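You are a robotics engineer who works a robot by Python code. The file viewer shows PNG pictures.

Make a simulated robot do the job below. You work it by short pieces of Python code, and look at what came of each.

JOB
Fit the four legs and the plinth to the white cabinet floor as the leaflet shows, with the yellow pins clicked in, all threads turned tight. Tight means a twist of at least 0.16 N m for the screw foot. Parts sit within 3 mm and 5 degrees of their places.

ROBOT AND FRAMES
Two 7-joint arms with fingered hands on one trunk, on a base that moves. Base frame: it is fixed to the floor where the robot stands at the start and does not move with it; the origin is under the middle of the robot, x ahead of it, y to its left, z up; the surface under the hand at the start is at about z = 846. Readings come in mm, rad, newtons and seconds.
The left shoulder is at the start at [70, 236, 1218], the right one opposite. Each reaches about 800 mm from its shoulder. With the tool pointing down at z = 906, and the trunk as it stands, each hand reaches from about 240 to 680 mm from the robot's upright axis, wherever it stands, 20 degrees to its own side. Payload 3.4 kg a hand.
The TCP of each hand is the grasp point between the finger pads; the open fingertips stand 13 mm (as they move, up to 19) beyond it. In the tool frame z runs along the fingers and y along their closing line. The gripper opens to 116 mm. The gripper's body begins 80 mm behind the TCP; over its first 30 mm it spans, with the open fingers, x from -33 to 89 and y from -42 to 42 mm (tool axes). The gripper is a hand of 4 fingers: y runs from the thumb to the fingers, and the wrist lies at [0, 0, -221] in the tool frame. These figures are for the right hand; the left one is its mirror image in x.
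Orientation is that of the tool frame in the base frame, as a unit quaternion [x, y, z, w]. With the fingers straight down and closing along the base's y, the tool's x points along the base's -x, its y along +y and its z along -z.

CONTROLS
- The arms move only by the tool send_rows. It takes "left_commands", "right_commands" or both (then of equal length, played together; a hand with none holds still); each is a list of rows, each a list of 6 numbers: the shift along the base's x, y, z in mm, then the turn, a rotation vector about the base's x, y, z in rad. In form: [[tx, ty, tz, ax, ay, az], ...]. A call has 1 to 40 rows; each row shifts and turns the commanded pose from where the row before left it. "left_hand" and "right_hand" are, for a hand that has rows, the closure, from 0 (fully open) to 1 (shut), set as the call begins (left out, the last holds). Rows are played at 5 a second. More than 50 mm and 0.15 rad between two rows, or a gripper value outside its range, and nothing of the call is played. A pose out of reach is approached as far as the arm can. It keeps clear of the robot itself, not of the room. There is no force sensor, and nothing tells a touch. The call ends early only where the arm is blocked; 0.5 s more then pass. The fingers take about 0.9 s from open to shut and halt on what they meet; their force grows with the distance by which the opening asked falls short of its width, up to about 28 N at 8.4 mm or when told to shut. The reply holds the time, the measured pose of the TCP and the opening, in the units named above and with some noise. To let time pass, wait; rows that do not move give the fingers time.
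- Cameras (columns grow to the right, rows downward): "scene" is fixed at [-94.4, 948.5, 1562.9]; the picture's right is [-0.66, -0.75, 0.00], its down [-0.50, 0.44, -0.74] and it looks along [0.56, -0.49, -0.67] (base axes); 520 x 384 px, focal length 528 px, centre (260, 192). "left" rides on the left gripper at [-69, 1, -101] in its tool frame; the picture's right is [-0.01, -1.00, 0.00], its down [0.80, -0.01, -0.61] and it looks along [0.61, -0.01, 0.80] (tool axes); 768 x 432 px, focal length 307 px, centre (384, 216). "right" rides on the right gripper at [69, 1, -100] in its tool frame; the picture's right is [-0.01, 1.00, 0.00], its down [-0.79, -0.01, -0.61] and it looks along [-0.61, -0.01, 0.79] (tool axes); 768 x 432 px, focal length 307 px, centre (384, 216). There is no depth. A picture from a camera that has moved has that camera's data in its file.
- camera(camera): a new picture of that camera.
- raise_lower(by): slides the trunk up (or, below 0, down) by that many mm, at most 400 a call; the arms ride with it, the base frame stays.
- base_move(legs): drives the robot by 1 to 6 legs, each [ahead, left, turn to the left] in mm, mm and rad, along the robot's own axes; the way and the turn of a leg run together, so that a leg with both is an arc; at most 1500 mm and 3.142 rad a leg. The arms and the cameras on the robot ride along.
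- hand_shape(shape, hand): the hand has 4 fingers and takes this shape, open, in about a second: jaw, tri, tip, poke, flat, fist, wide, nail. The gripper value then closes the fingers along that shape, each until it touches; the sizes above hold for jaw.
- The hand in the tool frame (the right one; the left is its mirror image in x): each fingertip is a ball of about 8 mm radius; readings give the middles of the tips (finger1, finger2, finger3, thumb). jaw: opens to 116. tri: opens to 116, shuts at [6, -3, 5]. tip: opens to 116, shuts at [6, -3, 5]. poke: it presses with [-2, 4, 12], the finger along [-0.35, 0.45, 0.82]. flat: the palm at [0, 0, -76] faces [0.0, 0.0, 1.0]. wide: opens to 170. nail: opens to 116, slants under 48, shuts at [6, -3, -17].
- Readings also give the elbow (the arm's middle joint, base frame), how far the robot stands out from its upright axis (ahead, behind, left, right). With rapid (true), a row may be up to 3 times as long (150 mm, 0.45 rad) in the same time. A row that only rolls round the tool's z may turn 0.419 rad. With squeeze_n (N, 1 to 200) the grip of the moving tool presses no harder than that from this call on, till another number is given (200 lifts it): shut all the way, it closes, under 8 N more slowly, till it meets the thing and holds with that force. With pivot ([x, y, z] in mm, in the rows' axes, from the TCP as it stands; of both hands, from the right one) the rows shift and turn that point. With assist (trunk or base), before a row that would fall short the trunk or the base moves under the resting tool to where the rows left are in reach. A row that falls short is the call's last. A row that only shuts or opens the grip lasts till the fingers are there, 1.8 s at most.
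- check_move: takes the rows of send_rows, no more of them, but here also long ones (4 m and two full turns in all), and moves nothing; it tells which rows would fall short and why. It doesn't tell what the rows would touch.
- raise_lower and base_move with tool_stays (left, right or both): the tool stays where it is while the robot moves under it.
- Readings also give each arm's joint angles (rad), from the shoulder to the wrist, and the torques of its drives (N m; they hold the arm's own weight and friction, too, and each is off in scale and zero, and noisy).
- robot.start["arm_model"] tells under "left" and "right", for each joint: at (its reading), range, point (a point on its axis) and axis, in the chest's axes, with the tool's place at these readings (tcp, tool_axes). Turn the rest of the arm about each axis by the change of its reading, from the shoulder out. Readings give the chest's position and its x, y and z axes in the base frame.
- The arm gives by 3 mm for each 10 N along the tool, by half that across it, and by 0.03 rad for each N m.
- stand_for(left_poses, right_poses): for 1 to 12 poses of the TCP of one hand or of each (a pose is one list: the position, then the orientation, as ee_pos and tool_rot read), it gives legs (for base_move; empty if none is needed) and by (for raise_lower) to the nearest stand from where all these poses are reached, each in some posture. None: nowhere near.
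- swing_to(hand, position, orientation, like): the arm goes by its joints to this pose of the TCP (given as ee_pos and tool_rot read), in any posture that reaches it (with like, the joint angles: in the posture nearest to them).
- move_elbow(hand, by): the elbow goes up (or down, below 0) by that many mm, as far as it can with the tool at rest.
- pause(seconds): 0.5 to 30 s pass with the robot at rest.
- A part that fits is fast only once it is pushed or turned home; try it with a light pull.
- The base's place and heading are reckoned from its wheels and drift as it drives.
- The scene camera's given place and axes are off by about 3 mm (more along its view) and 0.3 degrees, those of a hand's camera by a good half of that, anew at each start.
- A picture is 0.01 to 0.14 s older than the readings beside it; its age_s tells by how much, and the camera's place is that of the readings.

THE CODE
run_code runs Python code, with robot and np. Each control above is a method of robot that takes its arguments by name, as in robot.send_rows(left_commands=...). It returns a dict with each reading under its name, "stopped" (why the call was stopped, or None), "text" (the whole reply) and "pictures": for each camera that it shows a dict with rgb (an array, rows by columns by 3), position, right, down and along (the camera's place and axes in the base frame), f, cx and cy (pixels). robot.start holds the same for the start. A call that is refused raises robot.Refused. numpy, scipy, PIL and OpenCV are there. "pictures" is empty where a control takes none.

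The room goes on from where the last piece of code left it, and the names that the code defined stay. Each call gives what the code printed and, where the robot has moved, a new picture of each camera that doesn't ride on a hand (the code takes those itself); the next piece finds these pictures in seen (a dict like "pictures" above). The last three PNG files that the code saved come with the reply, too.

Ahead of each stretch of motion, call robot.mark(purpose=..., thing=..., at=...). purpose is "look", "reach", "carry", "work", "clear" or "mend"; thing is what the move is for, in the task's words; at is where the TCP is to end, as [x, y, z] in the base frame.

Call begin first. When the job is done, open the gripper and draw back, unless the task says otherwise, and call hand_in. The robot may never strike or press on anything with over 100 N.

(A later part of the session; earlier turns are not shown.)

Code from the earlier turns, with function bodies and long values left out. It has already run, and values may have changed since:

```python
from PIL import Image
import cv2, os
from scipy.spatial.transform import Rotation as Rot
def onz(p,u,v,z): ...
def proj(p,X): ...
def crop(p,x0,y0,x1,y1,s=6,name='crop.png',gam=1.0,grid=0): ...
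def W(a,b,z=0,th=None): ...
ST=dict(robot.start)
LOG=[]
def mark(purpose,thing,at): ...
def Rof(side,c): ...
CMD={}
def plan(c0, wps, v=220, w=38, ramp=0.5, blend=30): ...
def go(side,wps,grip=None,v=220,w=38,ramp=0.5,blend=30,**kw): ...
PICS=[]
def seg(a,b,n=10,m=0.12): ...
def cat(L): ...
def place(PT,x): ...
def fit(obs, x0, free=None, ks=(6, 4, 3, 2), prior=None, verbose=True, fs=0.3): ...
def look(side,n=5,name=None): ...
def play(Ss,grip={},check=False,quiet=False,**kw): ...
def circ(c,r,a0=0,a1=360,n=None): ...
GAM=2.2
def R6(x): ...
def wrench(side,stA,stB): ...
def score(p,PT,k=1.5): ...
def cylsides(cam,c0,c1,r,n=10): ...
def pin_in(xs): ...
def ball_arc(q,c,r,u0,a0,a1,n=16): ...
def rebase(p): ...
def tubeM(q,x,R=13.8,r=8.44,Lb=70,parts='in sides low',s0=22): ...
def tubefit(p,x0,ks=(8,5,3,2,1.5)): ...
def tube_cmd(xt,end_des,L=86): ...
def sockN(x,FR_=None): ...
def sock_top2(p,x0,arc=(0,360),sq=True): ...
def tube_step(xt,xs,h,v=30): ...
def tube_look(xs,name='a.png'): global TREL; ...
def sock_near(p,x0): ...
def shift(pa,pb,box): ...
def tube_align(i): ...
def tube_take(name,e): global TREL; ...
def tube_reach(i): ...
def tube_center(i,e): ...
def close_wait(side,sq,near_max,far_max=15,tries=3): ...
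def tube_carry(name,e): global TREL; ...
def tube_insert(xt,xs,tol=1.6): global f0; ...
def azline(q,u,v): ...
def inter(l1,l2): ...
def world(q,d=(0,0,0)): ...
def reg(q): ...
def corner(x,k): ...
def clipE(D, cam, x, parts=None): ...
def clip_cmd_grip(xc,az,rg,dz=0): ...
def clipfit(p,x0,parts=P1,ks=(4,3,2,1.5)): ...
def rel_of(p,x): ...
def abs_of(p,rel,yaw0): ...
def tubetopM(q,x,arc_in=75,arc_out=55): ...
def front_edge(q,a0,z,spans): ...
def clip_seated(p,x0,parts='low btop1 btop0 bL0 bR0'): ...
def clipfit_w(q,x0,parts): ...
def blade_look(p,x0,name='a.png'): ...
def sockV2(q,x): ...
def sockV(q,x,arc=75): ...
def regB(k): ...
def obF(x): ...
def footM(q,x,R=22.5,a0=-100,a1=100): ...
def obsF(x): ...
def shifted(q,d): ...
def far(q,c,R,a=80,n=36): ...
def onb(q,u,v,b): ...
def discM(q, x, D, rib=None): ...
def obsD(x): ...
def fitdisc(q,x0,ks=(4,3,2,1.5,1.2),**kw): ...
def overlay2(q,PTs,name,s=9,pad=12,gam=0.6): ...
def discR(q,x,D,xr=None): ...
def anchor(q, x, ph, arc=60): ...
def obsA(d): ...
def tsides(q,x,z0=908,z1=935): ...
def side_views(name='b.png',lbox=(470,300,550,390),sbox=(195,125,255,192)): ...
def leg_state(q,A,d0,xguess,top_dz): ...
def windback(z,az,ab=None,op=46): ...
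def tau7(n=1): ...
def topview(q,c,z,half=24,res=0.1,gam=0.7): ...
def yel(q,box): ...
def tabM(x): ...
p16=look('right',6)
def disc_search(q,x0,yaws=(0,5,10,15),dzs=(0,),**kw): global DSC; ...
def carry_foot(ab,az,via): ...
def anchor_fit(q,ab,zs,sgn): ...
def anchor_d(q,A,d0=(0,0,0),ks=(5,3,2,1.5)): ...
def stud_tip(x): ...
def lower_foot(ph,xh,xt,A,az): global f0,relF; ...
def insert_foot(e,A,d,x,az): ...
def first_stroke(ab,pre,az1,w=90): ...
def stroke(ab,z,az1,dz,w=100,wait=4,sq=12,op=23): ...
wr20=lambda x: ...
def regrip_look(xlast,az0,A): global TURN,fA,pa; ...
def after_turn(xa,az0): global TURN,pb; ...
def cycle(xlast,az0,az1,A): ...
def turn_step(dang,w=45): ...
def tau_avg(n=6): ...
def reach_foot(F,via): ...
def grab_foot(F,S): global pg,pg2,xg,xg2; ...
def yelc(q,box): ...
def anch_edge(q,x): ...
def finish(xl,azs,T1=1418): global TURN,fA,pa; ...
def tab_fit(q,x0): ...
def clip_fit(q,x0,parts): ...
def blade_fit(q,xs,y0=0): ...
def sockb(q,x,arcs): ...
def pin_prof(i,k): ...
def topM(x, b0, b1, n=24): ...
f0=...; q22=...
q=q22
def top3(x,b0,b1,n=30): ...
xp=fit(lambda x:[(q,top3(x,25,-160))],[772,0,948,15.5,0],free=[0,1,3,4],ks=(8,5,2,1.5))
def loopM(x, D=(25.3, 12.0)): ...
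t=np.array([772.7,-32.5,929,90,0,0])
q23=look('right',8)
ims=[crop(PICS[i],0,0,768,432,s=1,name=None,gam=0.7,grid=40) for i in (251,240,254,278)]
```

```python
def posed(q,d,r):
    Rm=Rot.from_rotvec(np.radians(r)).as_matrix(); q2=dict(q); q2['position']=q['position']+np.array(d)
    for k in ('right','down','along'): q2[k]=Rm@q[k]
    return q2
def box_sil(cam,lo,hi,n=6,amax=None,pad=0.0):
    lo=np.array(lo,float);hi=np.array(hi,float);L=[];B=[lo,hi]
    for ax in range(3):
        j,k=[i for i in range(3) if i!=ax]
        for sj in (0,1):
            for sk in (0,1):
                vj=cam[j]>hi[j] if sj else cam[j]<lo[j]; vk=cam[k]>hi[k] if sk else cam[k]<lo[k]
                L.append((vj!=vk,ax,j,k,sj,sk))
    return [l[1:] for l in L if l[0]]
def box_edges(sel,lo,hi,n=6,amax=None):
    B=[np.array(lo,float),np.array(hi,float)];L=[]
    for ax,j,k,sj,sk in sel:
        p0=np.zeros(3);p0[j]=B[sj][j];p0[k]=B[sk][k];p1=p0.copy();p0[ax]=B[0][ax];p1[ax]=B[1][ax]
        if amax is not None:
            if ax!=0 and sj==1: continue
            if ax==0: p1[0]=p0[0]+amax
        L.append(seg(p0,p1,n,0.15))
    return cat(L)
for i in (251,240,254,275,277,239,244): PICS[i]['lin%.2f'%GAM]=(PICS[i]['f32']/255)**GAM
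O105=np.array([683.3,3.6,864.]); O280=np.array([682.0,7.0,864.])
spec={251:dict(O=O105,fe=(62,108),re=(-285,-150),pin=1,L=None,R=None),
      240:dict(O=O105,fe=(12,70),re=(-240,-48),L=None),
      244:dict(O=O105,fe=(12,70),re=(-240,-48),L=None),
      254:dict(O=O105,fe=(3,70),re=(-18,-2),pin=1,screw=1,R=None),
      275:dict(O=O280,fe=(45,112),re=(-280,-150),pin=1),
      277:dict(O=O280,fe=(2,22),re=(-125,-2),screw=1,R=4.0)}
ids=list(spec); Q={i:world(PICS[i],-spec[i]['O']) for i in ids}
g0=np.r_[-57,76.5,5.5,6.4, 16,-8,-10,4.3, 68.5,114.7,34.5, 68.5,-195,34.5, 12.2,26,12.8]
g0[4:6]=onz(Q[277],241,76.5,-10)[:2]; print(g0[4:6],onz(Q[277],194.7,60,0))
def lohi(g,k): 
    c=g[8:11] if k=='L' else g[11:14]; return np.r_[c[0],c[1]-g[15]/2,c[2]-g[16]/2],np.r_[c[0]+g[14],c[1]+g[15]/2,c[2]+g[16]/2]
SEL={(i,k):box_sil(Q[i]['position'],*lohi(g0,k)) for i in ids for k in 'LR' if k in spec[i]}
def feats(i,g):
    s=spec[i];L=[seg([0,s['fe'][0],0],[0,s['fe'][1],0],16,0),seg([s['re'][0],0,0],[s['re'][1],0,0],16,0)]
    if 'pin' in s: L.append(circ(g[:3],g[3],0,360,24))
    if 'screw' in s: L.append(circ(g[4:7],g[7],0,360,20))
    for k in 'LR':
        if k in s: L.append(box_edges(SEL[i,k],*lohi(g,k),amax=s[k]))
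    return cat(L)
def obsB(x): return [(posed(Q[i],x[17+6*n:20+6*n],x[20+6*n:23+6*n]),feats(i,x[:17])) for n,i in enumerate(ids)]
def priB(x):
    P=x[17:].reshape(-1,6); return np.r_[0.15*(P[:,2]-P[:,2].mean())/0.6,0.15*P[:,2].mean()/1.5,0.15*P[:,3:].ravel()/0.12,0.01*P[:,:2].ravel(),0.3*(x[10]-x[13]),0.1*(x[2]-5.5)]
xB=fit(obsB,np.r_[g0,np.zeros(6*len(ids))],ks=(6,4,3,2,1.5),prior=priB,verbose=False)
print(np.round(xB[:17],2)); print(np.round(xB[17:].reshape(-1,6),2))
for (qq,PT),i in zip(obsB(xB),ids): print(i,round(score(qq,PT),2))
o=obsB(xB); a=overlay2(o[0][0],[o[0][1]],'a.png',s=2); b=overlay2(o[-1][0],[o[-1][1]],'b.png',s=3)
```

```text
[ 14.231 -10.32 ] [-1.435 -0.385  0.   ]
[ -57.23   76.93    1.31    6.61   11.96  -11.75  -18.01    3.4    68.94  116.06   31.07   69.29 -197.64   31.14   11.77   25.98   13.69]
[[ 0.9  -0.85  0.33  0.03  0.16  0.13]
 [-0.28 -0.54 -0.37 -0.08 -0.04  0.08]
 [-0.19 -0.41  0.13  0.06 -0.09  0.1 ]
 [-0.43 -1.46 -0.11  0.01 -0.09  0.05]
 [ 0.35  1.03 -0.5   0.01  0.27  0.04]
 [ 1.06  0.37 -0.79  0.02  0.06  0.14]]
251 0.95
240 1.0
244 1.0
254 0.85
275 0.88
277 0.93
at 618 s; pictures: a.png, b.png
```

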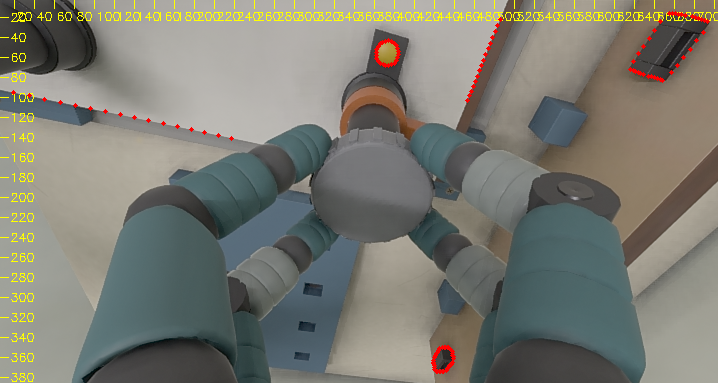

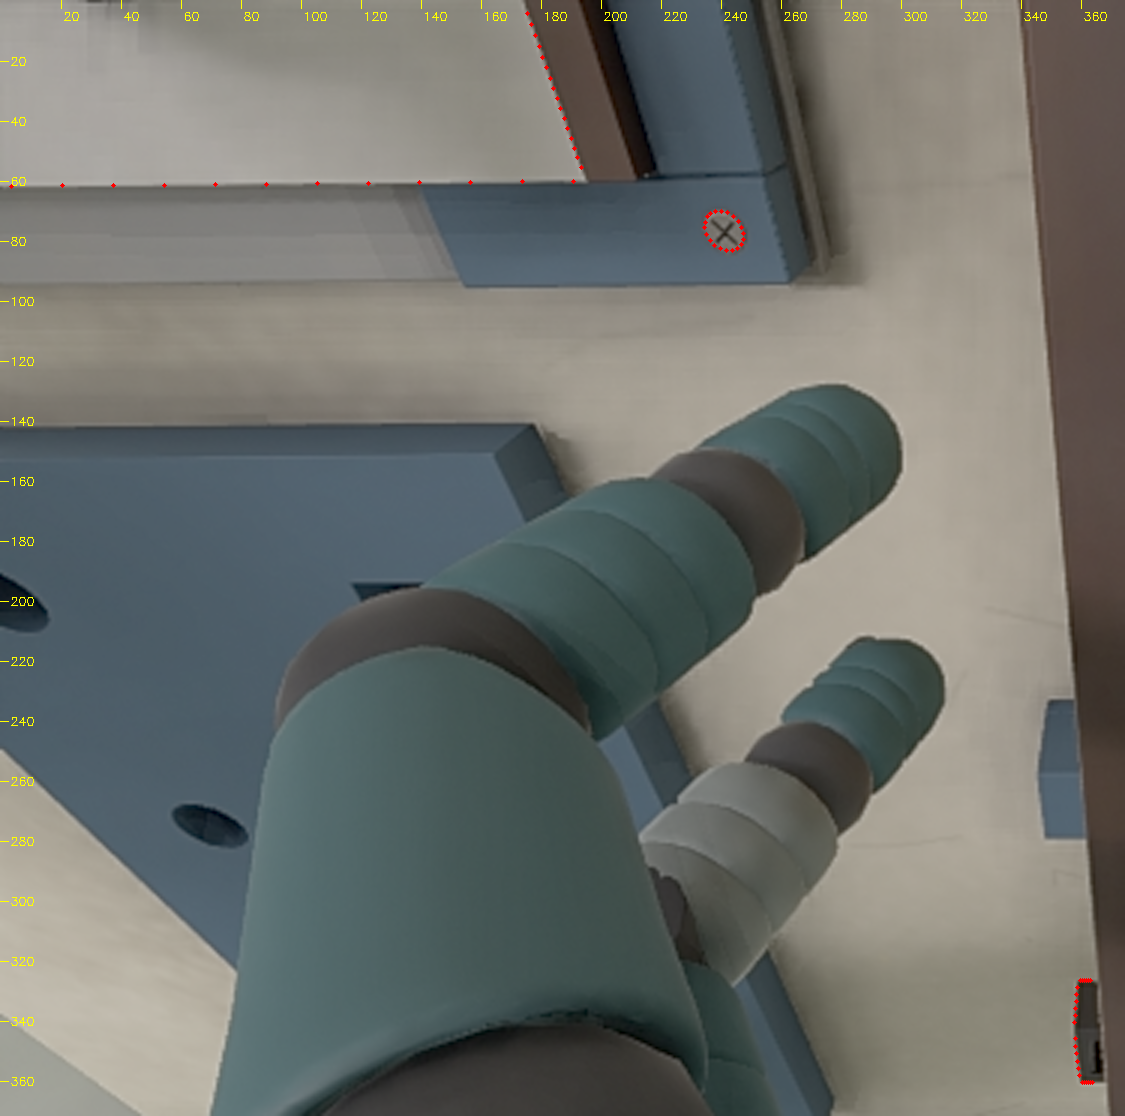

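```python
for i in (251,254,275): spec[i].pop('pin',None)
def priB(x):
    P=x[17:].reshape(-1,6); return np.r_[0.15*(P[:,2]-P[:,2].mean())/0.6,0.15*P[:,2].mean()/6,0.15*P[:,3:].ravel()/0.12,0.01*P[:,:2].ravel(),0.5*(x[10]-x[13]),3*(x[9]-x[12]-310),x[:4]-g0[:4]]
xB=fit(obsB,xB,ks=(3,2,1.5,1.5),prior=priB,verbose=False)
print(np.round(xB[:17],2)); print(np.round(xB[17:].reshape(-1,6),2))
o=obsB(xB)
for (qq,PT),i in zip(o,ids): print(i,round(score(qq,PT),2))
qq=o[-1][0]
def to_cmd(qq,q,X):
    M=lambda p:np.stack([p['right'],p['down'],p['along']],1)
    return q['position']+M(q)@M(qq).T@(np.array(X)-qq['position'])
print('R',to_cmd(qq,q22,xB[11:14]),'L',to_cmd(qq,q22,xB[8:11]),'board corner',to_cmd(qq,q22,[0,0,0]),q22['off'])
```

```text
[ -57.     76.5     5.5     6.4    11.77  -11.61  -17.8     3.35   68.14  114.67   30.56   68.29 -195.33   30.59   11.64   25.67   13.52]
[[ 2.07 -2.08 -1.96  0.03  0.27  0.09]
 [ 0.17 -0.24 -3.16 -0.1  -0.04  0.09]
 [ 0.26 -0.16 -2.44  0.05 -0.07  0.1 ]
 [ 0.01 -2.76 -2.66  0.02 -0.06  0.01]
 [ 0.24 -0.22 -2.65  0.04  0.12  0.07]
 [-0.19  0.02 -2.99 -0.    0.05  0.13]]
251 0.93
240 1.0
244 1.0
254 0.81
275 0.75
277 0.92
R [ 752.806 -189.785  898.145] L [753.374 120.214 898.124] board corner [684.997   5.702 867.498] [-2.73   1.494 -0.597]
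at 618 s; pictures: none, as the robot has not moved
```

```python
LR22=to_cmd(qq,q22,xB[11:14]); LL22=to_cmd(qq,q22,xB[8:11]); BC22=to_cmd(qq,q22,[0,0,0])
# shift of the scene between picture 277 and 278 (hand moved, plinth still)
xL22=fit(lambda x:[(q22,loopM(x,(26.4,13.1)))],[752.7,-191,904,0,0,0],free=[0,1],ks=(3,2,1.5))
xL23=fit(lambda x:[(q23,loopM(x,(26.4,13.1)))],[752.7,-191,904,0,0,0],free=[0,1],ks=(3,2,1.5))
fe=lambda x:cat([seg([x[0],x[1]+2,x[2]],[x[0],x[1]+22,x[2]],16,0),seg([x[0]-125,x[1],x[2]],[x[0]-2,x[1],x[2]],16,0),circ(np.array(x[:3])+xB[4:7],xB[7],0,360,20)])
b22=fit(lambda x:[(q22,fe(x))],BC22,free=[0,1],ks=(3,2,1.5)); b23=fit(lambda x:[(q23,fe(x))],BC22,free=[0,1],ks=(4,3,2,1.5))
c=CMD['right'].copy()
wps=[dict(c=[c[0],c[1],976,90,0,0],v=55,r=12),dict(c=[712,5,976,90,0,0],v=130,r=30),dict(c=[700,190,976,90,0,0],r=16),dict(c=[681,206.5,971,90,0,0],v=50)]
S=plan(c,wps,v=150,w=41,ramp=0.6); S=np.r_[S[:1],S[:1],S]; print(np.round(S[:,:3]))
r=play({'right':S},check=True); print(r['text'][:40])
```

```text
fit [ 752.68 -191.08  904.      0.      0.      0.  ] n 35 med 0.053 in 1.0 sd [0.02 0.03]
fit [ 752.79 -190.15  904.      0.      0.      0.  ] n 35 med 0.164 in 0.97 sd [0.05 0.16]
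fit [685.02   5.76 867.5 ] n 47 med 0.112 in 0.98 sd [0.02 0.03]
fit [685.11   6.51 867.5 ] n 46 med 0.127 in 0.98 sd [0.02 0.03]
[[773. -32. 929.]
 [773. -32. 929.]
 [773. -32. 929.]
 [773. -32. 934.]
 [773. -32. 945.]
 [773. -32. 956.]
 [772. -32. 967.]
 [761. -25. 976.]
 [739. -12. 976.]
 [719.   6. 976.]
 [710.  33. 976.]
 [708.  63. 976.]
 [706.  93. 976.]
 [704. 123. 976.]
 [702. 153. 976.]
 [700. 180. 976.]
 [692. 196. 974.]
 [685. 203. 972.]
 [681. 206. 971.]]
18 rows: every row is in reach
right fingertips at the last pose, as now bent (base frame): [[620.0, 387.0, 966.0], [630.0, 350.0, 967.0], [599.0, 343.0, 967.0], [591.0, 379.0, 967.0]]
every row is in reach
right fingertips a
at 618 s; pictures: scene
```

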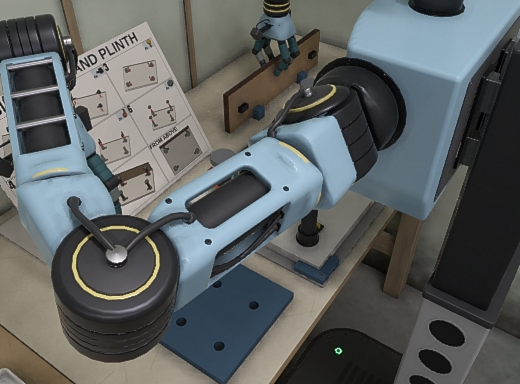

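```python
mark('carry','plinth',W(681,206.5,971))
play({'right':S})
print('F',np.round(wrench('right',f0,LOG[-1]),1)); print(np.round(ST['right_fingertips'],1))
q24=look('right',10); l24=look('left',10)
crop(q24,0,0,768,432,s=2,name='a.png',gam=0.7,grid=40)
crop(l24,335,255,445,385,s=9,name='b.png',gam=0.6,grid=10)
crop(q24,325,285,395,375,s=13,name='c.png',gam=0.55,grid=10)
```

```text
right cmd [681.  206.5 971.   90.    0.    0. ] meas-cmd [-1.4  1.5 -0.8] rot [-0.32  0.04 -0.19] grip 14.4 t 622.6
   q [1.225, 0.572, -1.292, 1.977, 1.333, -1.763, 1.344] tau [14.4, 0.22, 7.55, 1.86, 0.06, 0.16, -0.05]
F [-0.7  2.1  7.8]
[[ 19.6  12.7   4.2]
 [-19.2  12.8   3.9]
 [-19.2 -12.9   4.2]
 [ 18.5 -12.6   2.6]]
pic 279 right off [-1.9  0.5  0.2] rot [-0.23  0.02 -0.2 ]
pic 280 left off [-0.1  0.4  0.8] rot [-0.06 -0.06 -0.03]
at 623 s; pictures: scene, a.png, b.png, c.png
```

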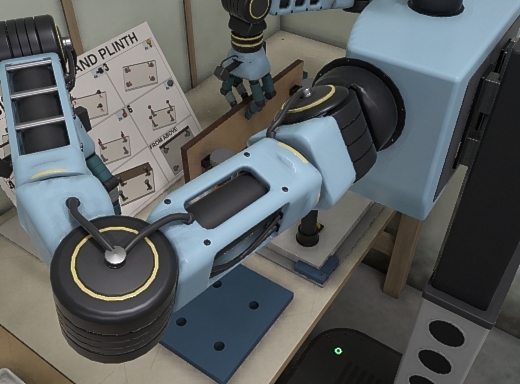

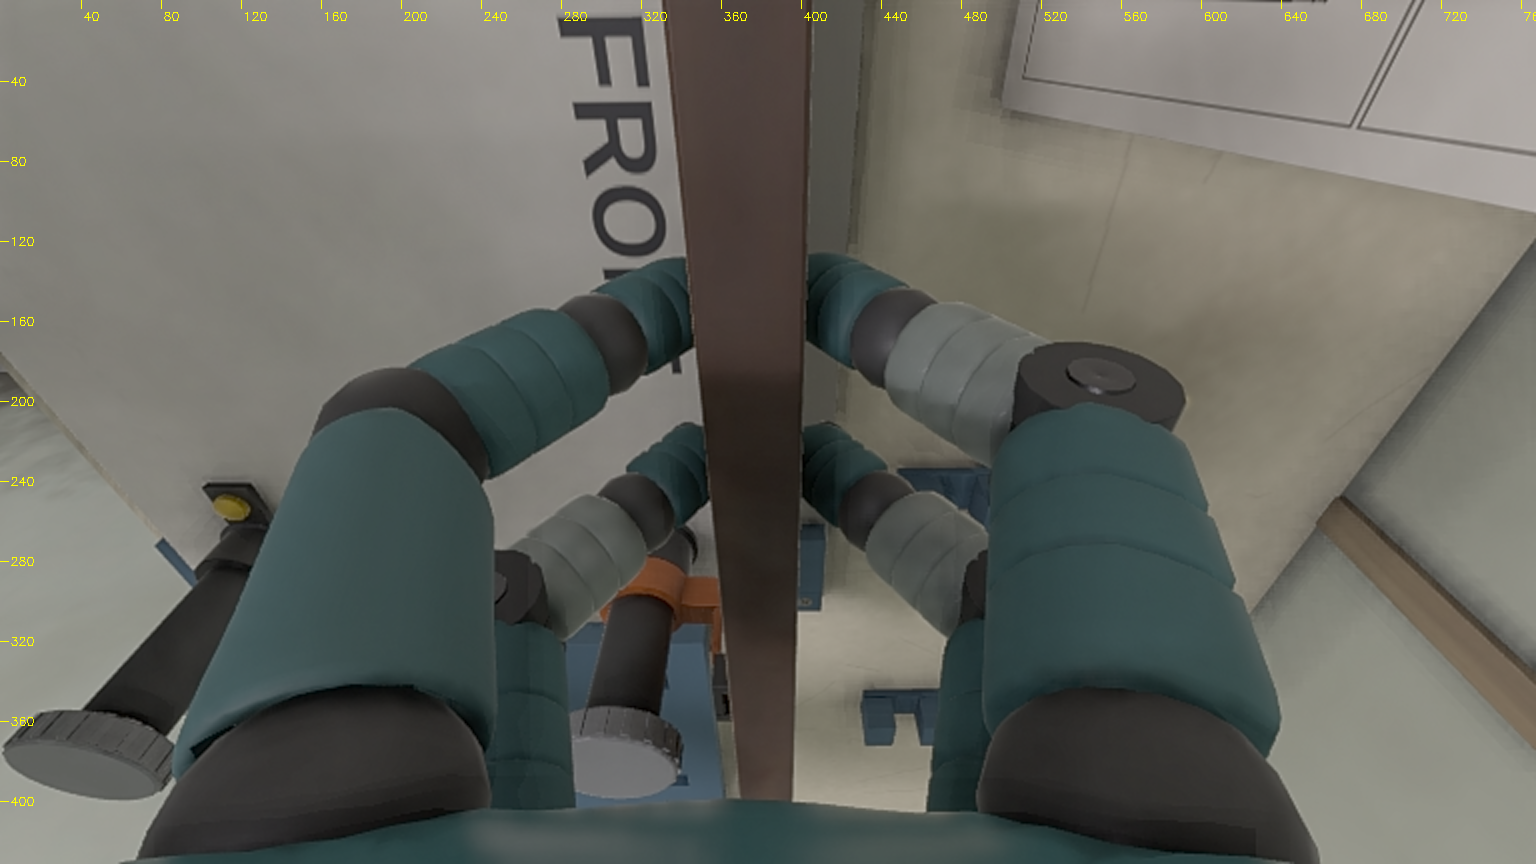

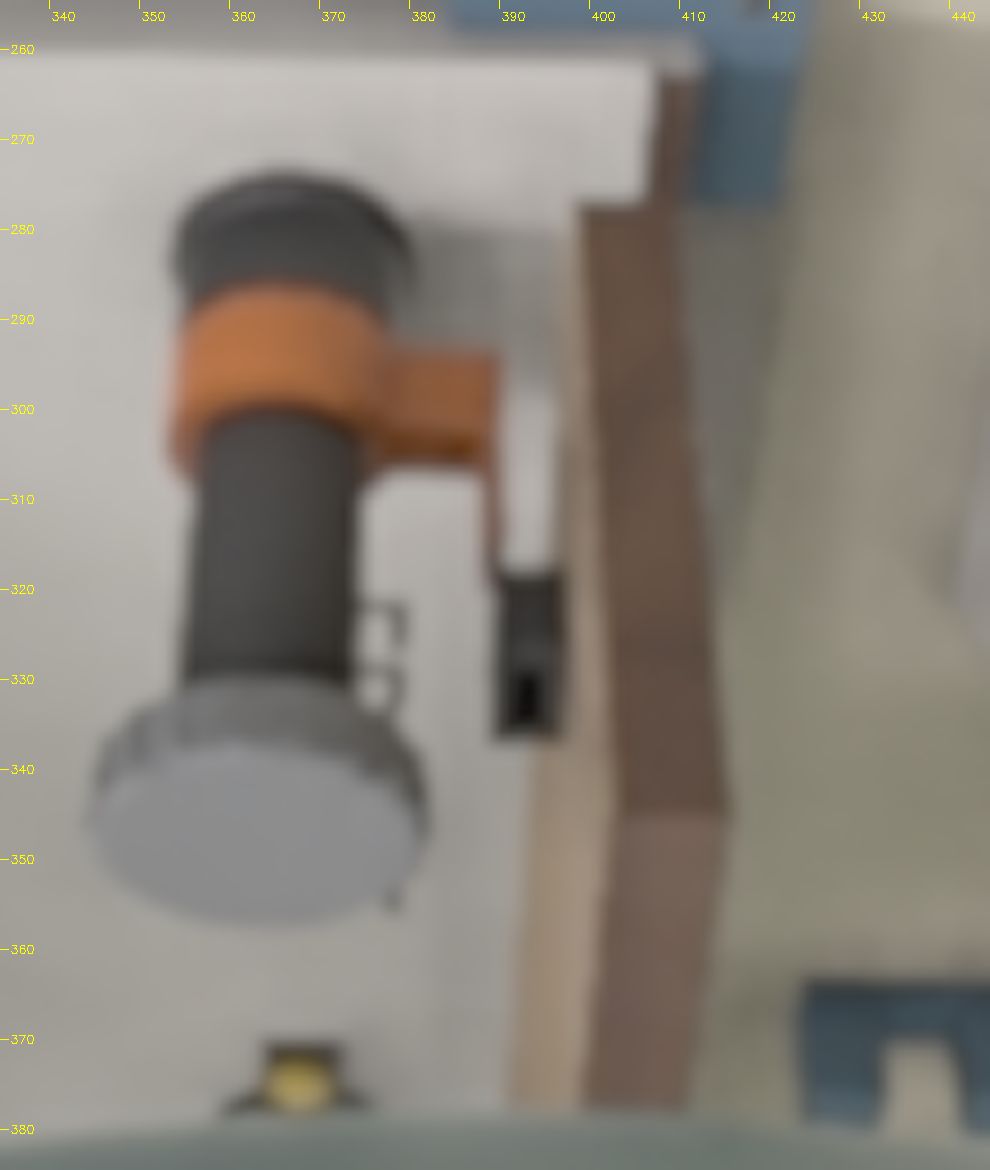

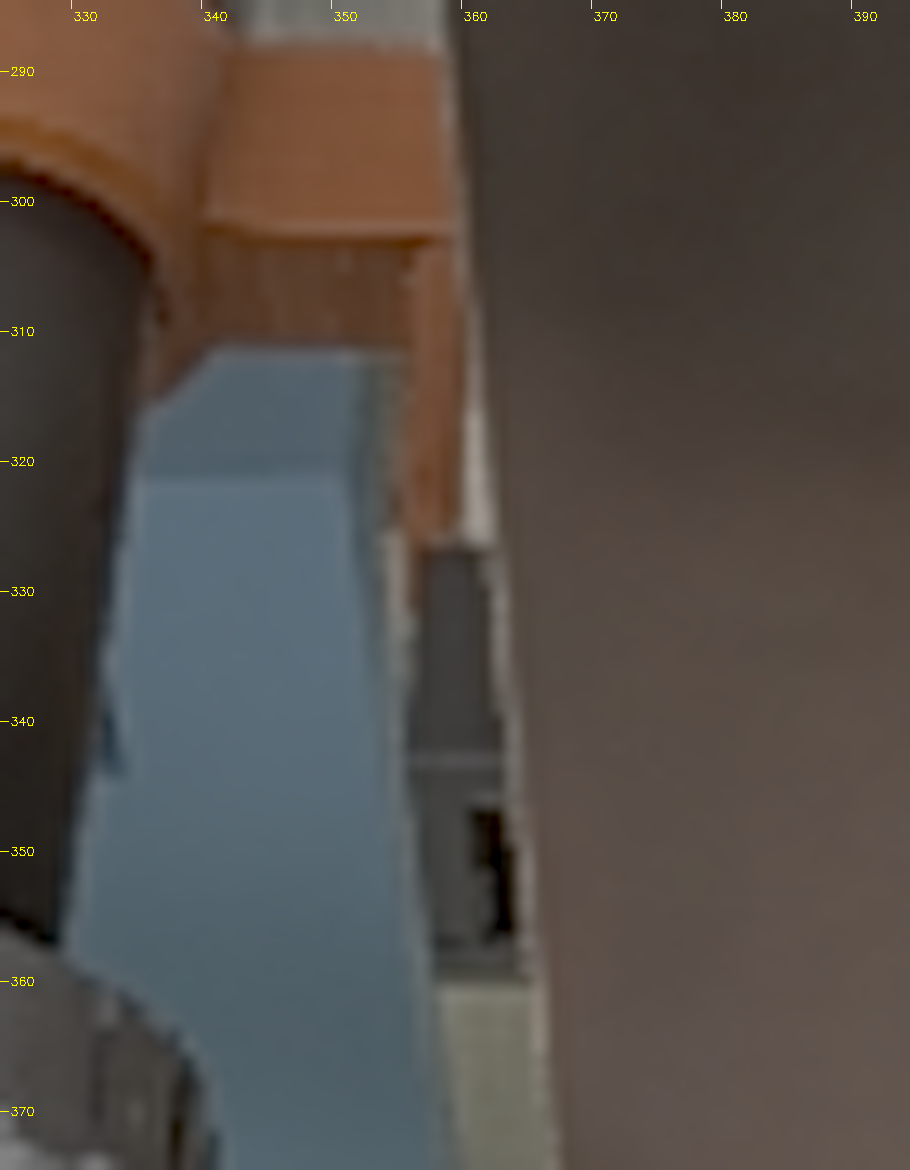

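```python
q=world(PICS[108]); zb=866.9
pins=[]
for u in ((1148-768,57),(1388-768,54)):
    c0=onz(q,*u,zb+5); pins.append(fit(lambda x:[(q,circ(x[:3],x[3]))],np.r_[c0,6.5],free=[0,1,3],ks=(4,2,1.5)))
pins=np.array(pins); print(q['position'],pins[1,:2]-pins[0,:2],pins[:,:2].mean(0))
cL=pins[:,:2].mean(0)
def topv(q,c,z,ha,hb,res=0.1,gam=0.7):
    A,B=np.meshgrid(-(np.arange(int(2*ha/res))*res-ha),-(np.arange(int(2*hb/res))*res-hb),indexing='ij')
    X=np.stack([c[0]+A,c[1]+B,np.full_like(A,z)],-1); uv=proj(q,X).astype(np.float32)
    im=cv2.remap(q['f32'].astype(np.float32),uv[...,0],uv[...,1],cv2.INTER_CUBIC)
    return (255*(np.clip(im,0,255)/255)**gam).astype(np.uint8)
ims=[topv(q,[cL[0]+5,cL[1]],zb,25,70),topv(q24,[631,206.5],zb-q24['off'][2],25,70),topv(world(p16),[631,204],zb,25,70)]
Image.fromarray(np.vstack(ims)).save('a.png')
```

```text
fit [624.28  79.68 871.9    6.37] n 60 med 0.058 in 1.0 sd [0.02 0.02 0.01]
fit [624.01 326.3  871.9    6.33] n 60 med 0.055 in 1.0 sd [0.02 0.02 0.01]
[ 561.372   82.387 1219.001] [ -0.276 246.618] [624.144 202.99 ]
at 623 s; pictures: a.png
```

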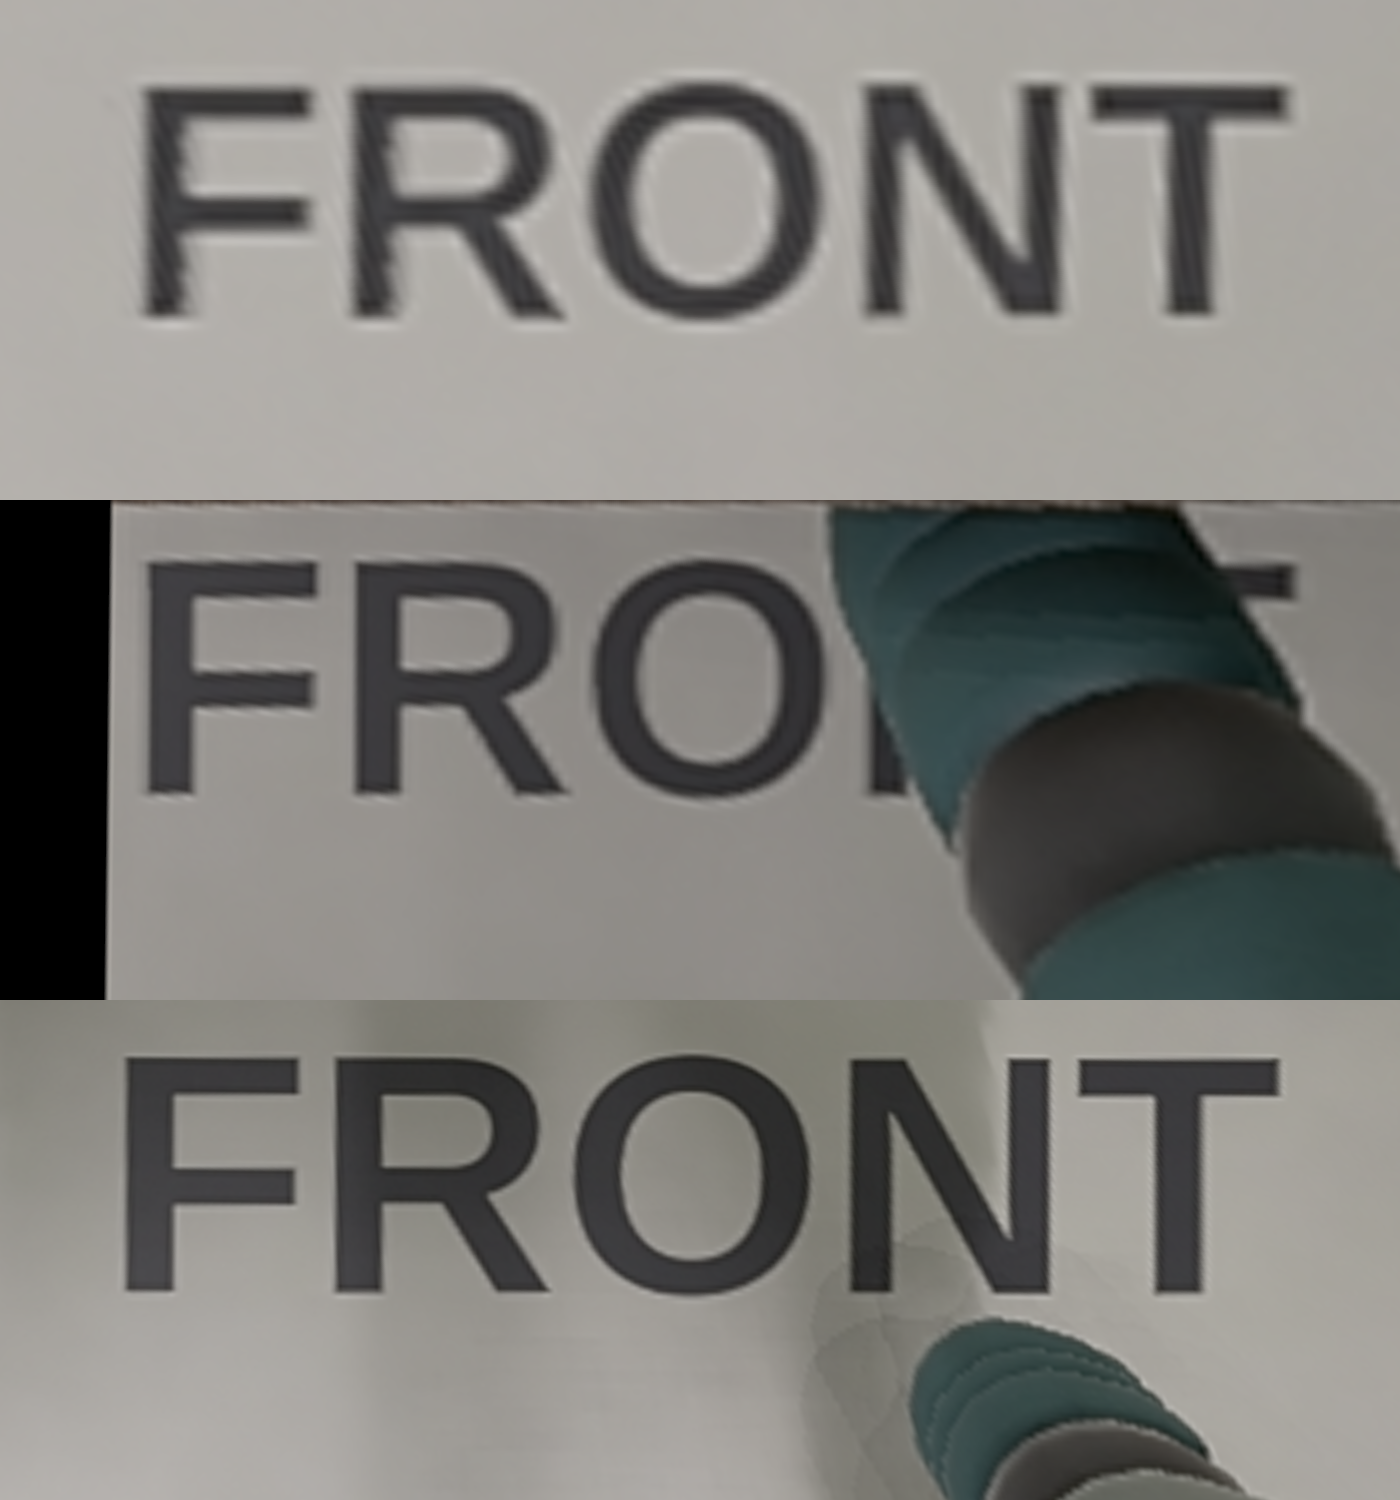

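```python
def bladeR_M(x,top=12):
    # x: blade centre a, b, arm top z, yaw
    return place(cat([seg([-1.83,-6.9,2],[-1.83,-6.9,top],8,0),seg([1.83,6.9,4],[1.83,6.9,top+3],8,0),seg([-13,6.9,0],[-3,6.9,0],8,0),seg([-13,-6.9,0],[-3,-6.9,0],8,0),seg([-13,6.9,-15.9],[-1,6.9,-15.9],8,0)]),x)
def R_state(q,b0=(661.3,48.5),l0=None,zarm=None):
    zarm=905.4-q['off'][2]+0.5 if zarm is None else zarm
    xb=fit(lambda x:[(q,bladeR_M(x))],[b0[0],b0[1],zarm,-3.9],free=[0,2],ks=(3,2,1.5))
    c=q['cmd']; l0=[c[0]-20,c[1]-157.6,c[2]-25,0,0,0] if l0 is None else l0
    xl=fit(lambda x:[(q,loopM(x,(26.4,13.1)))],l0,free=[0,2],ks=(4,3,2,1.5))
    return xb,xl
xb,xl=R_state(q24)
print('slot a',xl[0]+0.3+5.9,'loop bottom',xl[2]-12.55,'blade top',xb[2]+19.4)
overlay2(q24,[bladeR_M(xb),loopM(xl,(26.4,13.1))],'a.png',s=13,pad=8)
xp=fit(lambda x:[(q24,cat([seg([x[0]+x[1]*(b0-206.5)/1000+s*x[3]/2,b0,x[2]+x[4]*(b0-206.5)/1000],[x[0]+x[1]*(b1-206.5)/1000+s*x[3]/2,b1,x[2]+x[4]*(b1-206.5)/1000],14,0) for s in (-1,1) for b0,b1 in ((264,238),(150,75))]))],[681,0,990,15.8,0],free=[0,1,2],ks=(5,3,2,1.5))
def colprof(q,r0,r1,c0,c1):
    im=(q['f32'][r0:r1,c0:c1]/255)**GAM; return np.arange(c0,c1),im.mean((0,2))
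def L_state(l,rows_b=(309,316),rows_l=(320,326)):
    u,v=colprof(l,*rows_b,382,396); bg=np.interp(u,[u[1],u[-3]],[v[:3].mean(),v[-4:-1].mean()]); w=np.clip(bg-v,0,None); ub=(u*w**2).sum()/(w**2).sum()
    u2,v2=colprof(l,*rows_l,384,402); print(np.round(v,2),np.round(v2,2),sep='\n')
    return ub
ub=L_state(l24); print(ub)
for nm,uv,b in (('blade',(ub,312),360.2),('loop outer',(389.6,323),372.5),('loop face',(397.0,323),372.5),('slot',(393.0,332),360),('end in bottom',(399.0,277.5),405),('end out bottom',(409.7,277.5),405),('end in top',(403.0,345),405),('end out top',(416,345),405)):
    print(nm,np.round(onb(l24,*uv,b),2))
```

```text
fit [662.08  48.5  906.9   -3.9 ] n 37 med 0.232 in 0.78 sd [0.17 0.13]
fit [661.28  48.9  946.55   0.     0.     0.  ] n 35 med 0.097 in 1.0 sd [0.03 0.04]
slot a 667.4845870008393 loop bottom 934.004073106998 blade top 926.2994155746123
fit [681.29  -3.1  990.51  15.8    0.  ] n 56 med 0.157 in 0.84 sd [0.02 0.28 0.15]
[0.26 0.26 0.26 0.25 0.25 0.2  0.11 0.05 0.06 0.14 0.22 0.25 0.24 0.19]
[0.21 0.2  0.21 0.2  0.16 0.08 0.02 0.   0.   0.   0.   0.   0.   0.01 0.04 0.08 0.09 0.06]
389.41243248247287
blade [662.07 360.2  915.45]
loop outer [661.54 372.5  940.69]
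loop face [671.06 372.5  940.55]
slot [666.29 360.   945.58]
end in bottom [673.86 405.   892.69]
end out bottom [688.3  405.   892.42]
end in top [674.41 405.   989.25]
end out top [688.7  405.   989.07]
at 623 s; pictures: a.png
```

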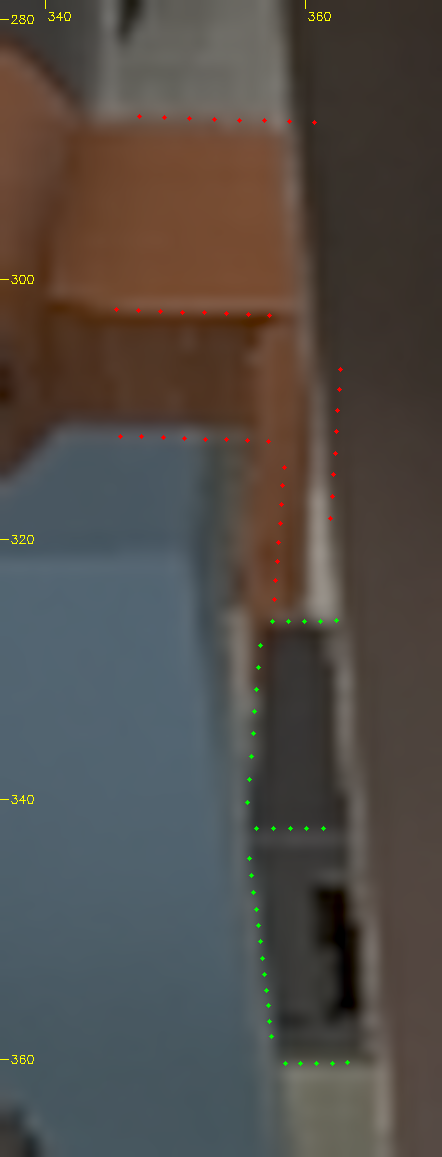

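```python
def tubeS(q,x): return cat(cylsides(q['position'],np.r_[x[:2],x[2]+4],np.r_[x[:2],x[2]+30],x[3],14))
def armM(x): return place(cat([seg([-13,6.9,0],[-5,6.9,0],8,0),seg([-13,-6.9,0],[-5,-6.9,0],8,0),seg([-13,6.9,-15.9],[-5,6.9,-15.9],8,0)]),x)
T24=fit(lambda x:[(q24,tubeS(q24,x))],[627,51,915,13.9],free=[0,3],ks=(4,2,1.5))
A24=fit(lambda x:[(q24,armM(x))],[660.1,48.55,906.9,-3.9],free=[2],ks=(3,2,1.5))
L24=fit(lambda x:[(q24,loopM(x,(26.4,13.1)))],[661.3,50.05,947.2,0,0,0],free=[0,2],ks=(3,2,1.5))
loopRb=np.array([L24[0]+6.15,50.05,L24[2]-12.55]); loopLb=np.array([666.5,360.05,loopRb[2]])
bladeR=np.array([660.1,48.55,A24[2]+19.4]); bladeL=np.array([662.0,360.2,bladeR[2]])
Rq=Rof('right',q24['cmd']); relR=Rq.T@(loopRb-q24['cmd'][:3]); relL=Rq.T@(loopLb-q24['cmd'][:3])
def cmd_loop(rel,X,az,ta,tb_=0):
    c=np.array([0,0,0,az,ta,tb_],float); c[:3]=np.array(X)-Rof('right',c)@rel; return c
loop_at=lambda c,rel:c[:3]+Rof('right',c)@rel
c1=cmd_loop(relR,bladeR+[0,0,3],89.47,1.5)
print(loopRb,bladeR,c1,loop_at(c1,relL)-bladeL)
mark('carry','plinth',W(*c1[:3]))
go('right',[c1],v=14,w=2.5,ramp=0.3); f0=LOG[-1]
q25=look('right',10); l25=look('left',10)
T25=fit(lambda x:[(q25,tubeS(q25,x))],T24,free=[0],ks=(4,2,1.5))
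a=crop(l25,365,275,425,355,s=13,name=None,gam=0.6,grid=10); b=crop(q25,320,285,390,365,s=13,name=None,gam=0.55,grid=10)
Image.fromarray(np.hstack([a,b])).save('b.png')
```

```text
fit [627.85  51.   915.    13.58] n 28 med 0.112 in 0.93 sd [0.03 0.03]
fit [660.1   48.55 906.86  -3.9 ] n 24 med 0.172 in 0.88 sd [0.09]
fit [661.41  50.05 947.19   0.     0.     0.  ] n 35 med 0.074 in 1.0 sd [0.02 0.03]
[667.557  50.05  934.644] [660.1    48.55  926.256] [674.989 203.864 969.692  89.47    1.5     0.   ] [-0.09  -1.76  11.115]
right cmd [674.99 203.86 969.69  89.47   1.5    0.  ] meas-cmd [-1.   0.8  0.8] rot [-0.44 -0.05  0.02] grip 14.4 t 623.7
   q [1.21, 0.606, -1.283, 2.016, 1.333, -1.742, 1.354] tau [13.12, 0.96, 7.79, 2.21, 0.07, 0.18, -0.09]
pic 281 right off [-1.   0.6  1.1] rot [-0.41 -0.02 -0.09]
pic 282 left off [-0.   0.2  0.8] rot [-0.07 -0.14 -0.03]
fit [627.09  51.   915.    13.58] n 28 med 0.151 in 1.0 sd [0.05]
at 624 s; pictures: scene, b.png
```

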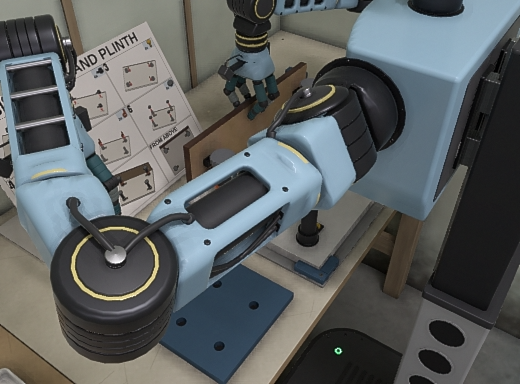

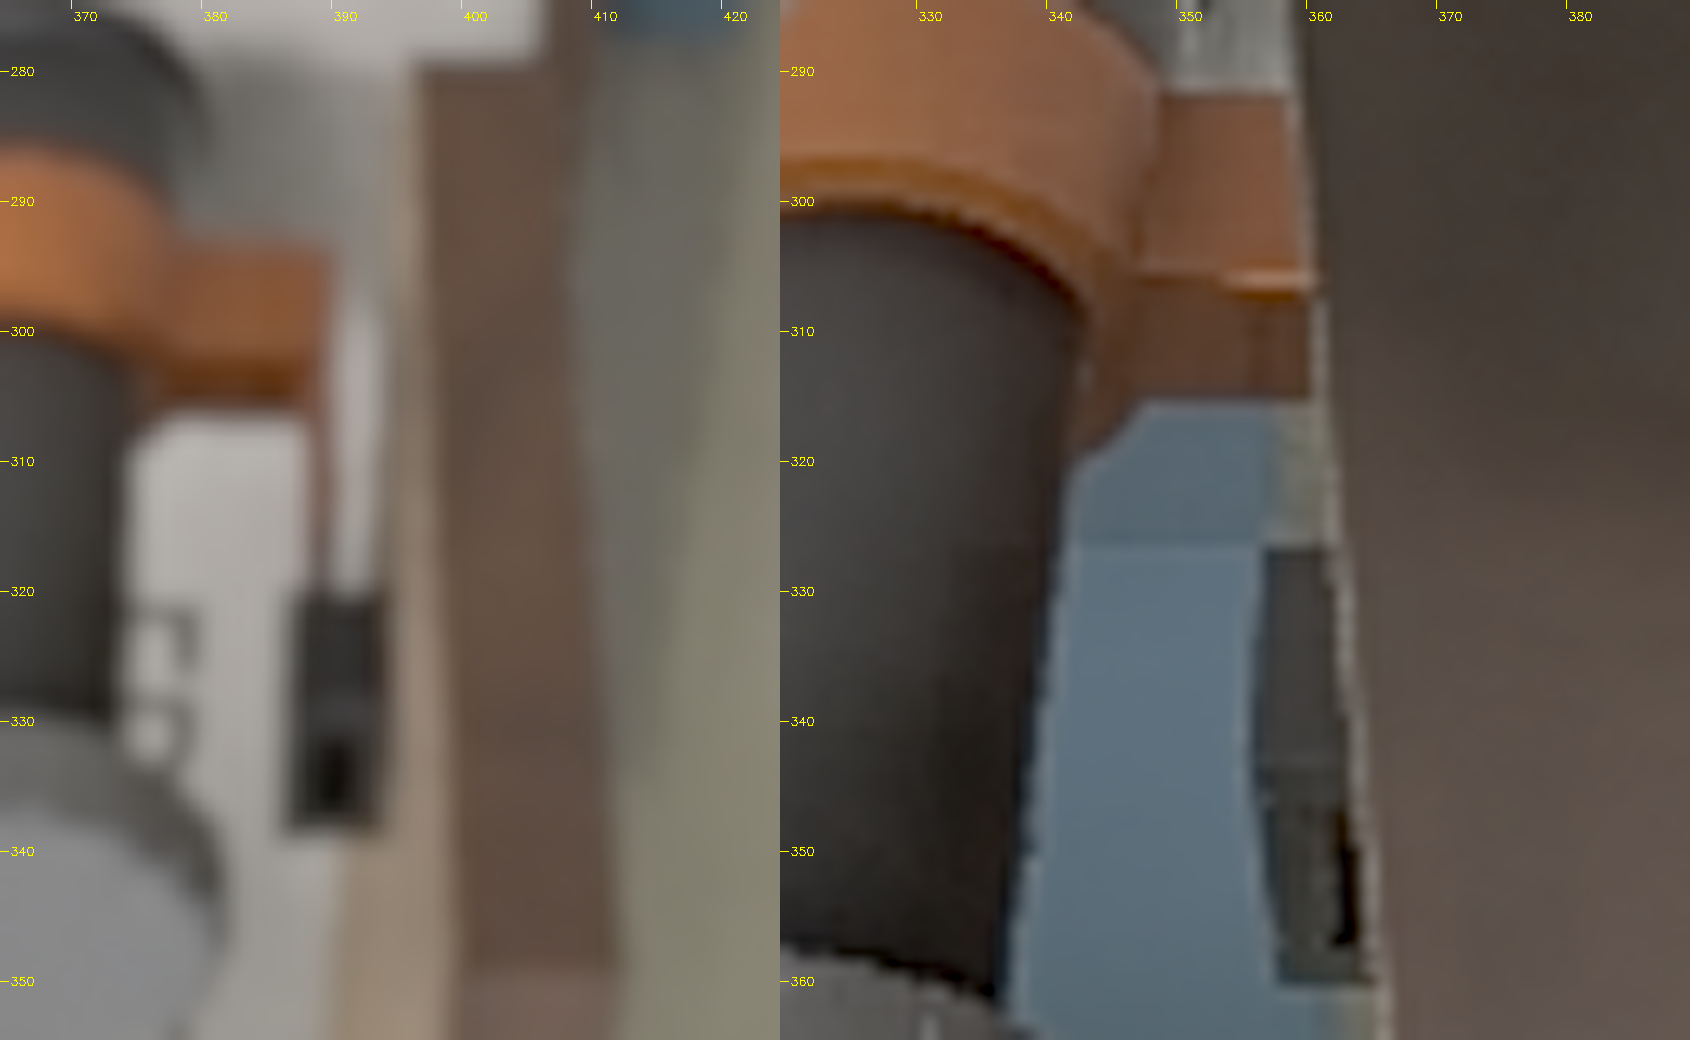

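```python
for r0 in (312,316,320,324):
    im=q24['f32'][r0-1:r0+2,350:366].mean(0); print(r0,np.round(im[:,0]).astype(int),np.round(im[:,2]).astype(int))
def letM(x):
    # x: board centre line a (sockets), centre b, z ; stems of F and R, top and bottom bars
    S=lambda a0,b0,a1,b1,n:seg([x[0]+a0,x[1]+b0,x[2]],[x[0]+a1,x[1]+b1,x[2]],n,0.1)
    return cat([S(-1.5,55.6,21,55.6,12),S(-1.5,51.1,6,51.1,6),S(-1.5,34.9,21,34.9,12),S(-1.5,30.4,6,30.4,6),S(21.3,55,21.3,39.5,10),S(21.3,34,21.3,24,6),S(-1.8,55.3,-1.8,51.4,3),S(-1.8,34.6,-1.8,30.7,3)])
def let_fit(q,x0): return fit(lambda x:[(q,letM(x))],np.r_[x0[:2],866.9-q['off'][2]+0.7],free=[0,1],ks=(3,2,1.5))
E24=let_fit(q24,[628.4,206.1]); E25=let_fit(q25,[628.4,206.1])
def state(q,l,E0):
    E=let_fit(q,E0); T=fit(lambda x:[(q,tubeS(q,x))],T24+[E[0]-E24[0],E[1]-E24[1],0,0],free=[0],ks=(3,2,1.5))
    bR=bladeR+[T[0]-T24[0],E[1]-E24[1],0]
    A=fit(lambda x:[(q,armM(x))],[bR[0],bR[1],906.9-q['off'][2]+0.2,-3.9],free=[2],ks=(3,2,1.5)); bR[2]=A[2]+19.4
    Rm=q['Rt']@q24['Rt'].T; top=q['cmd'][:3]+Rm@(L24[:3]-q24['cmd'][:3]); rv=np.degrees(Rot.from_matrix(Rm).as_rotvec())
    Lf=fit(lambda x:[(q,loopM(x,(26.4,13.1)))],[*top,rv[2],rv[0],rv[1]],free=[0,2],ks=(3,2,1.5))
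    lb=Lf[:3]+R6(Lf)@[6.15,0,-12.55]; print('loop moved in hand',np.round(Lf[:3]-top,2),'| R loop - blade',np.round(lb-bR,2))
    def edge(u,v,lvl,rng):
        for i in rng:
            if (v[i]-lvl)*(v[i+1]-lvl)<=0: return u[i]+(lvl-v[i])/(v[i+1]-v[i])
    return E,bR,lb
E25,bR25,lb25=state(q25,l25,E25)
print(np.round(colprof(l25,309,316,380,398)[1],2)); print(np.round(colprof(l25,323,328,380,398)[1],3))
```

```text
312 [37 40 37 34 37 41 46 58 58 54 45 60 32 28 29 28] [40 40 32 24 22 20 15 19 16 16 15 41 19 17 18 18]
316 [34 35 29 27 35 42 52 57 56 51 50 84 42 30 31 31] [52 50 38 29 30 25 20 17 15 15 22 64 28 17 20 20]
320 [ 35  32  25  30  36  50  57  55  54  45  54 105  59  33  33  33] [55 47 35 33 29 29 21 13 13 10 28 86 44 20 20 21]
324 [ 42  42  28  33  35  41  56  58  56  44  58 102  85  40  33  34] [67 62 41 38 30 20 21 17 17 12 35 85 69 26 20 22]
fit [628.71 206.17 867.41] n 58 med 0.158 in 1.0 sd [0.04 0.03]
fit [628.8  206.16 866.54] n 55 med 0.114 in 0.98 sd [0.03 0.02]
fit [628.8  206.16 866.54] n 55 med 0.114 in 0.98 sd [0.03 0.02]
fit [627.09  50.99 915.    13.58] n 28 med 0.151 in 1.0 sd [0.05]
fit [659.34  48.54 907.06  -3.9 ] n 24 med 0.403 in 0.54 sd [0.22]
fit [654.21  48.15 942.44  -0.43   1.31  -0.05] n 35 med 0.107 in 0.86 sd [0.03 0.05]
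loop moved in hand [-0.04  0.    0.15] | R loop - blade [ 1.03 -0.15  3.44]
[0.26 0.25 0.25 0.25 0.24 0.24 0.24 0.2  0.11 0.04 0.06 0.14 0.18 0.12 0.06 0.05 0.06 0.06]
[0.136 0.192 0.212 0.213 0.213 0.18  0.097 0.027 0.005 0.002 0.003 0.002 0.002 0.002 0.008 0.037 0.081 0.091]
at 624 s; pictures: none, as the robot has not moved
```

```python
c=CMD['right'].copy(); ca=c+[-1.0,0.1,-1.0,0,0,0]; cb=c+[-1.0,0.1,-8.5,0,0,0]
mark('carry','plinth',W(*cb[:3]))
go('right',[dict(c=ca,r=0.3,v=5),cb],v=9,ramp=0.25)
print('F',np.round(wrench('right',f0,LOG[-1]),1),np.round(np.array(ST['right_joint torques'])-f0['right_joint torques'],2))
q26=look('right',10); l26=look('left',10)
E26,bR26,lb26=state(q26,l26,E25)
print(np.round(colprof(l26,307,312,380,398)[1],2)); print(np.round(colprof(l26,317,322,380,398)[1],3))
a=crop(l26,365,265,425,355,s=12,name=None,gam=0.6,grid=10); b=crop(q26,320,280,390,370,s=12,name=None,gam=0.55,grid=10)
Image.fromarray(np.hstack([a,b])).save('b.png')
```

```text
right cmd [673.99 203.96 961.19  89.47   1.5    0.  ] meas-cmd [-1.7  1.6 -0.6] rot [-0.44 -0.05  0.02] grip 14.4 t 625.6
   q [1.194, 0.609, -1.295, 2.019, 1.314, -1.728, 1.354] tau [13.23, 0.3, 8.02, 1.85, 0.05, 0.23, -0.04]
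F [0.3 0.5 0.2] [ 0.11 -0.66  0.23 -0.36 -0.02  0.05  0.05]
pic 283 right off [-2.4  0.9  0.1] rot [-0.4  -0.02 -0.  ]
pic 284 left off [-0.   0.1  0.8] rot [-0.07 -0.14 -0.04]
fit [628.18 206.37 867.49] n 58 med 0.229 in 0.97 sd [0.07 0.05]
fit [627.87  51.2  915.    13.58] n 28 med 0.128 in 1.0 sd [0.04]
fit [660.12  48.75 906.52  -3.9 ] n 23 med 0.166 in 0.74 sd [0.07]
fit [654.03  48.22 934.    -0.34   1.32  -0.04] n 33 med 0.108 in 0.94 sd [0.04 0.04]
loop moved in hand [0.53 0.   0.23] | R loop - blade [ 0.07 -0.28 -4.46]
[0.24 0.23 0.23 0.23 0.23 0.23 0.23 0.19 0.1  0.04 0.04 0.06 0.06 0.05 0.06 0.06 0.04 0.02]
[0.231 0.242 0.249 0.222 0.137 0.048 0.009 0.003 0.004 0.003 0.003 0.003 0.01  0.04  0.083 0.086 0.049 0.023]
at 626 s; pictures: scene, b.png
```

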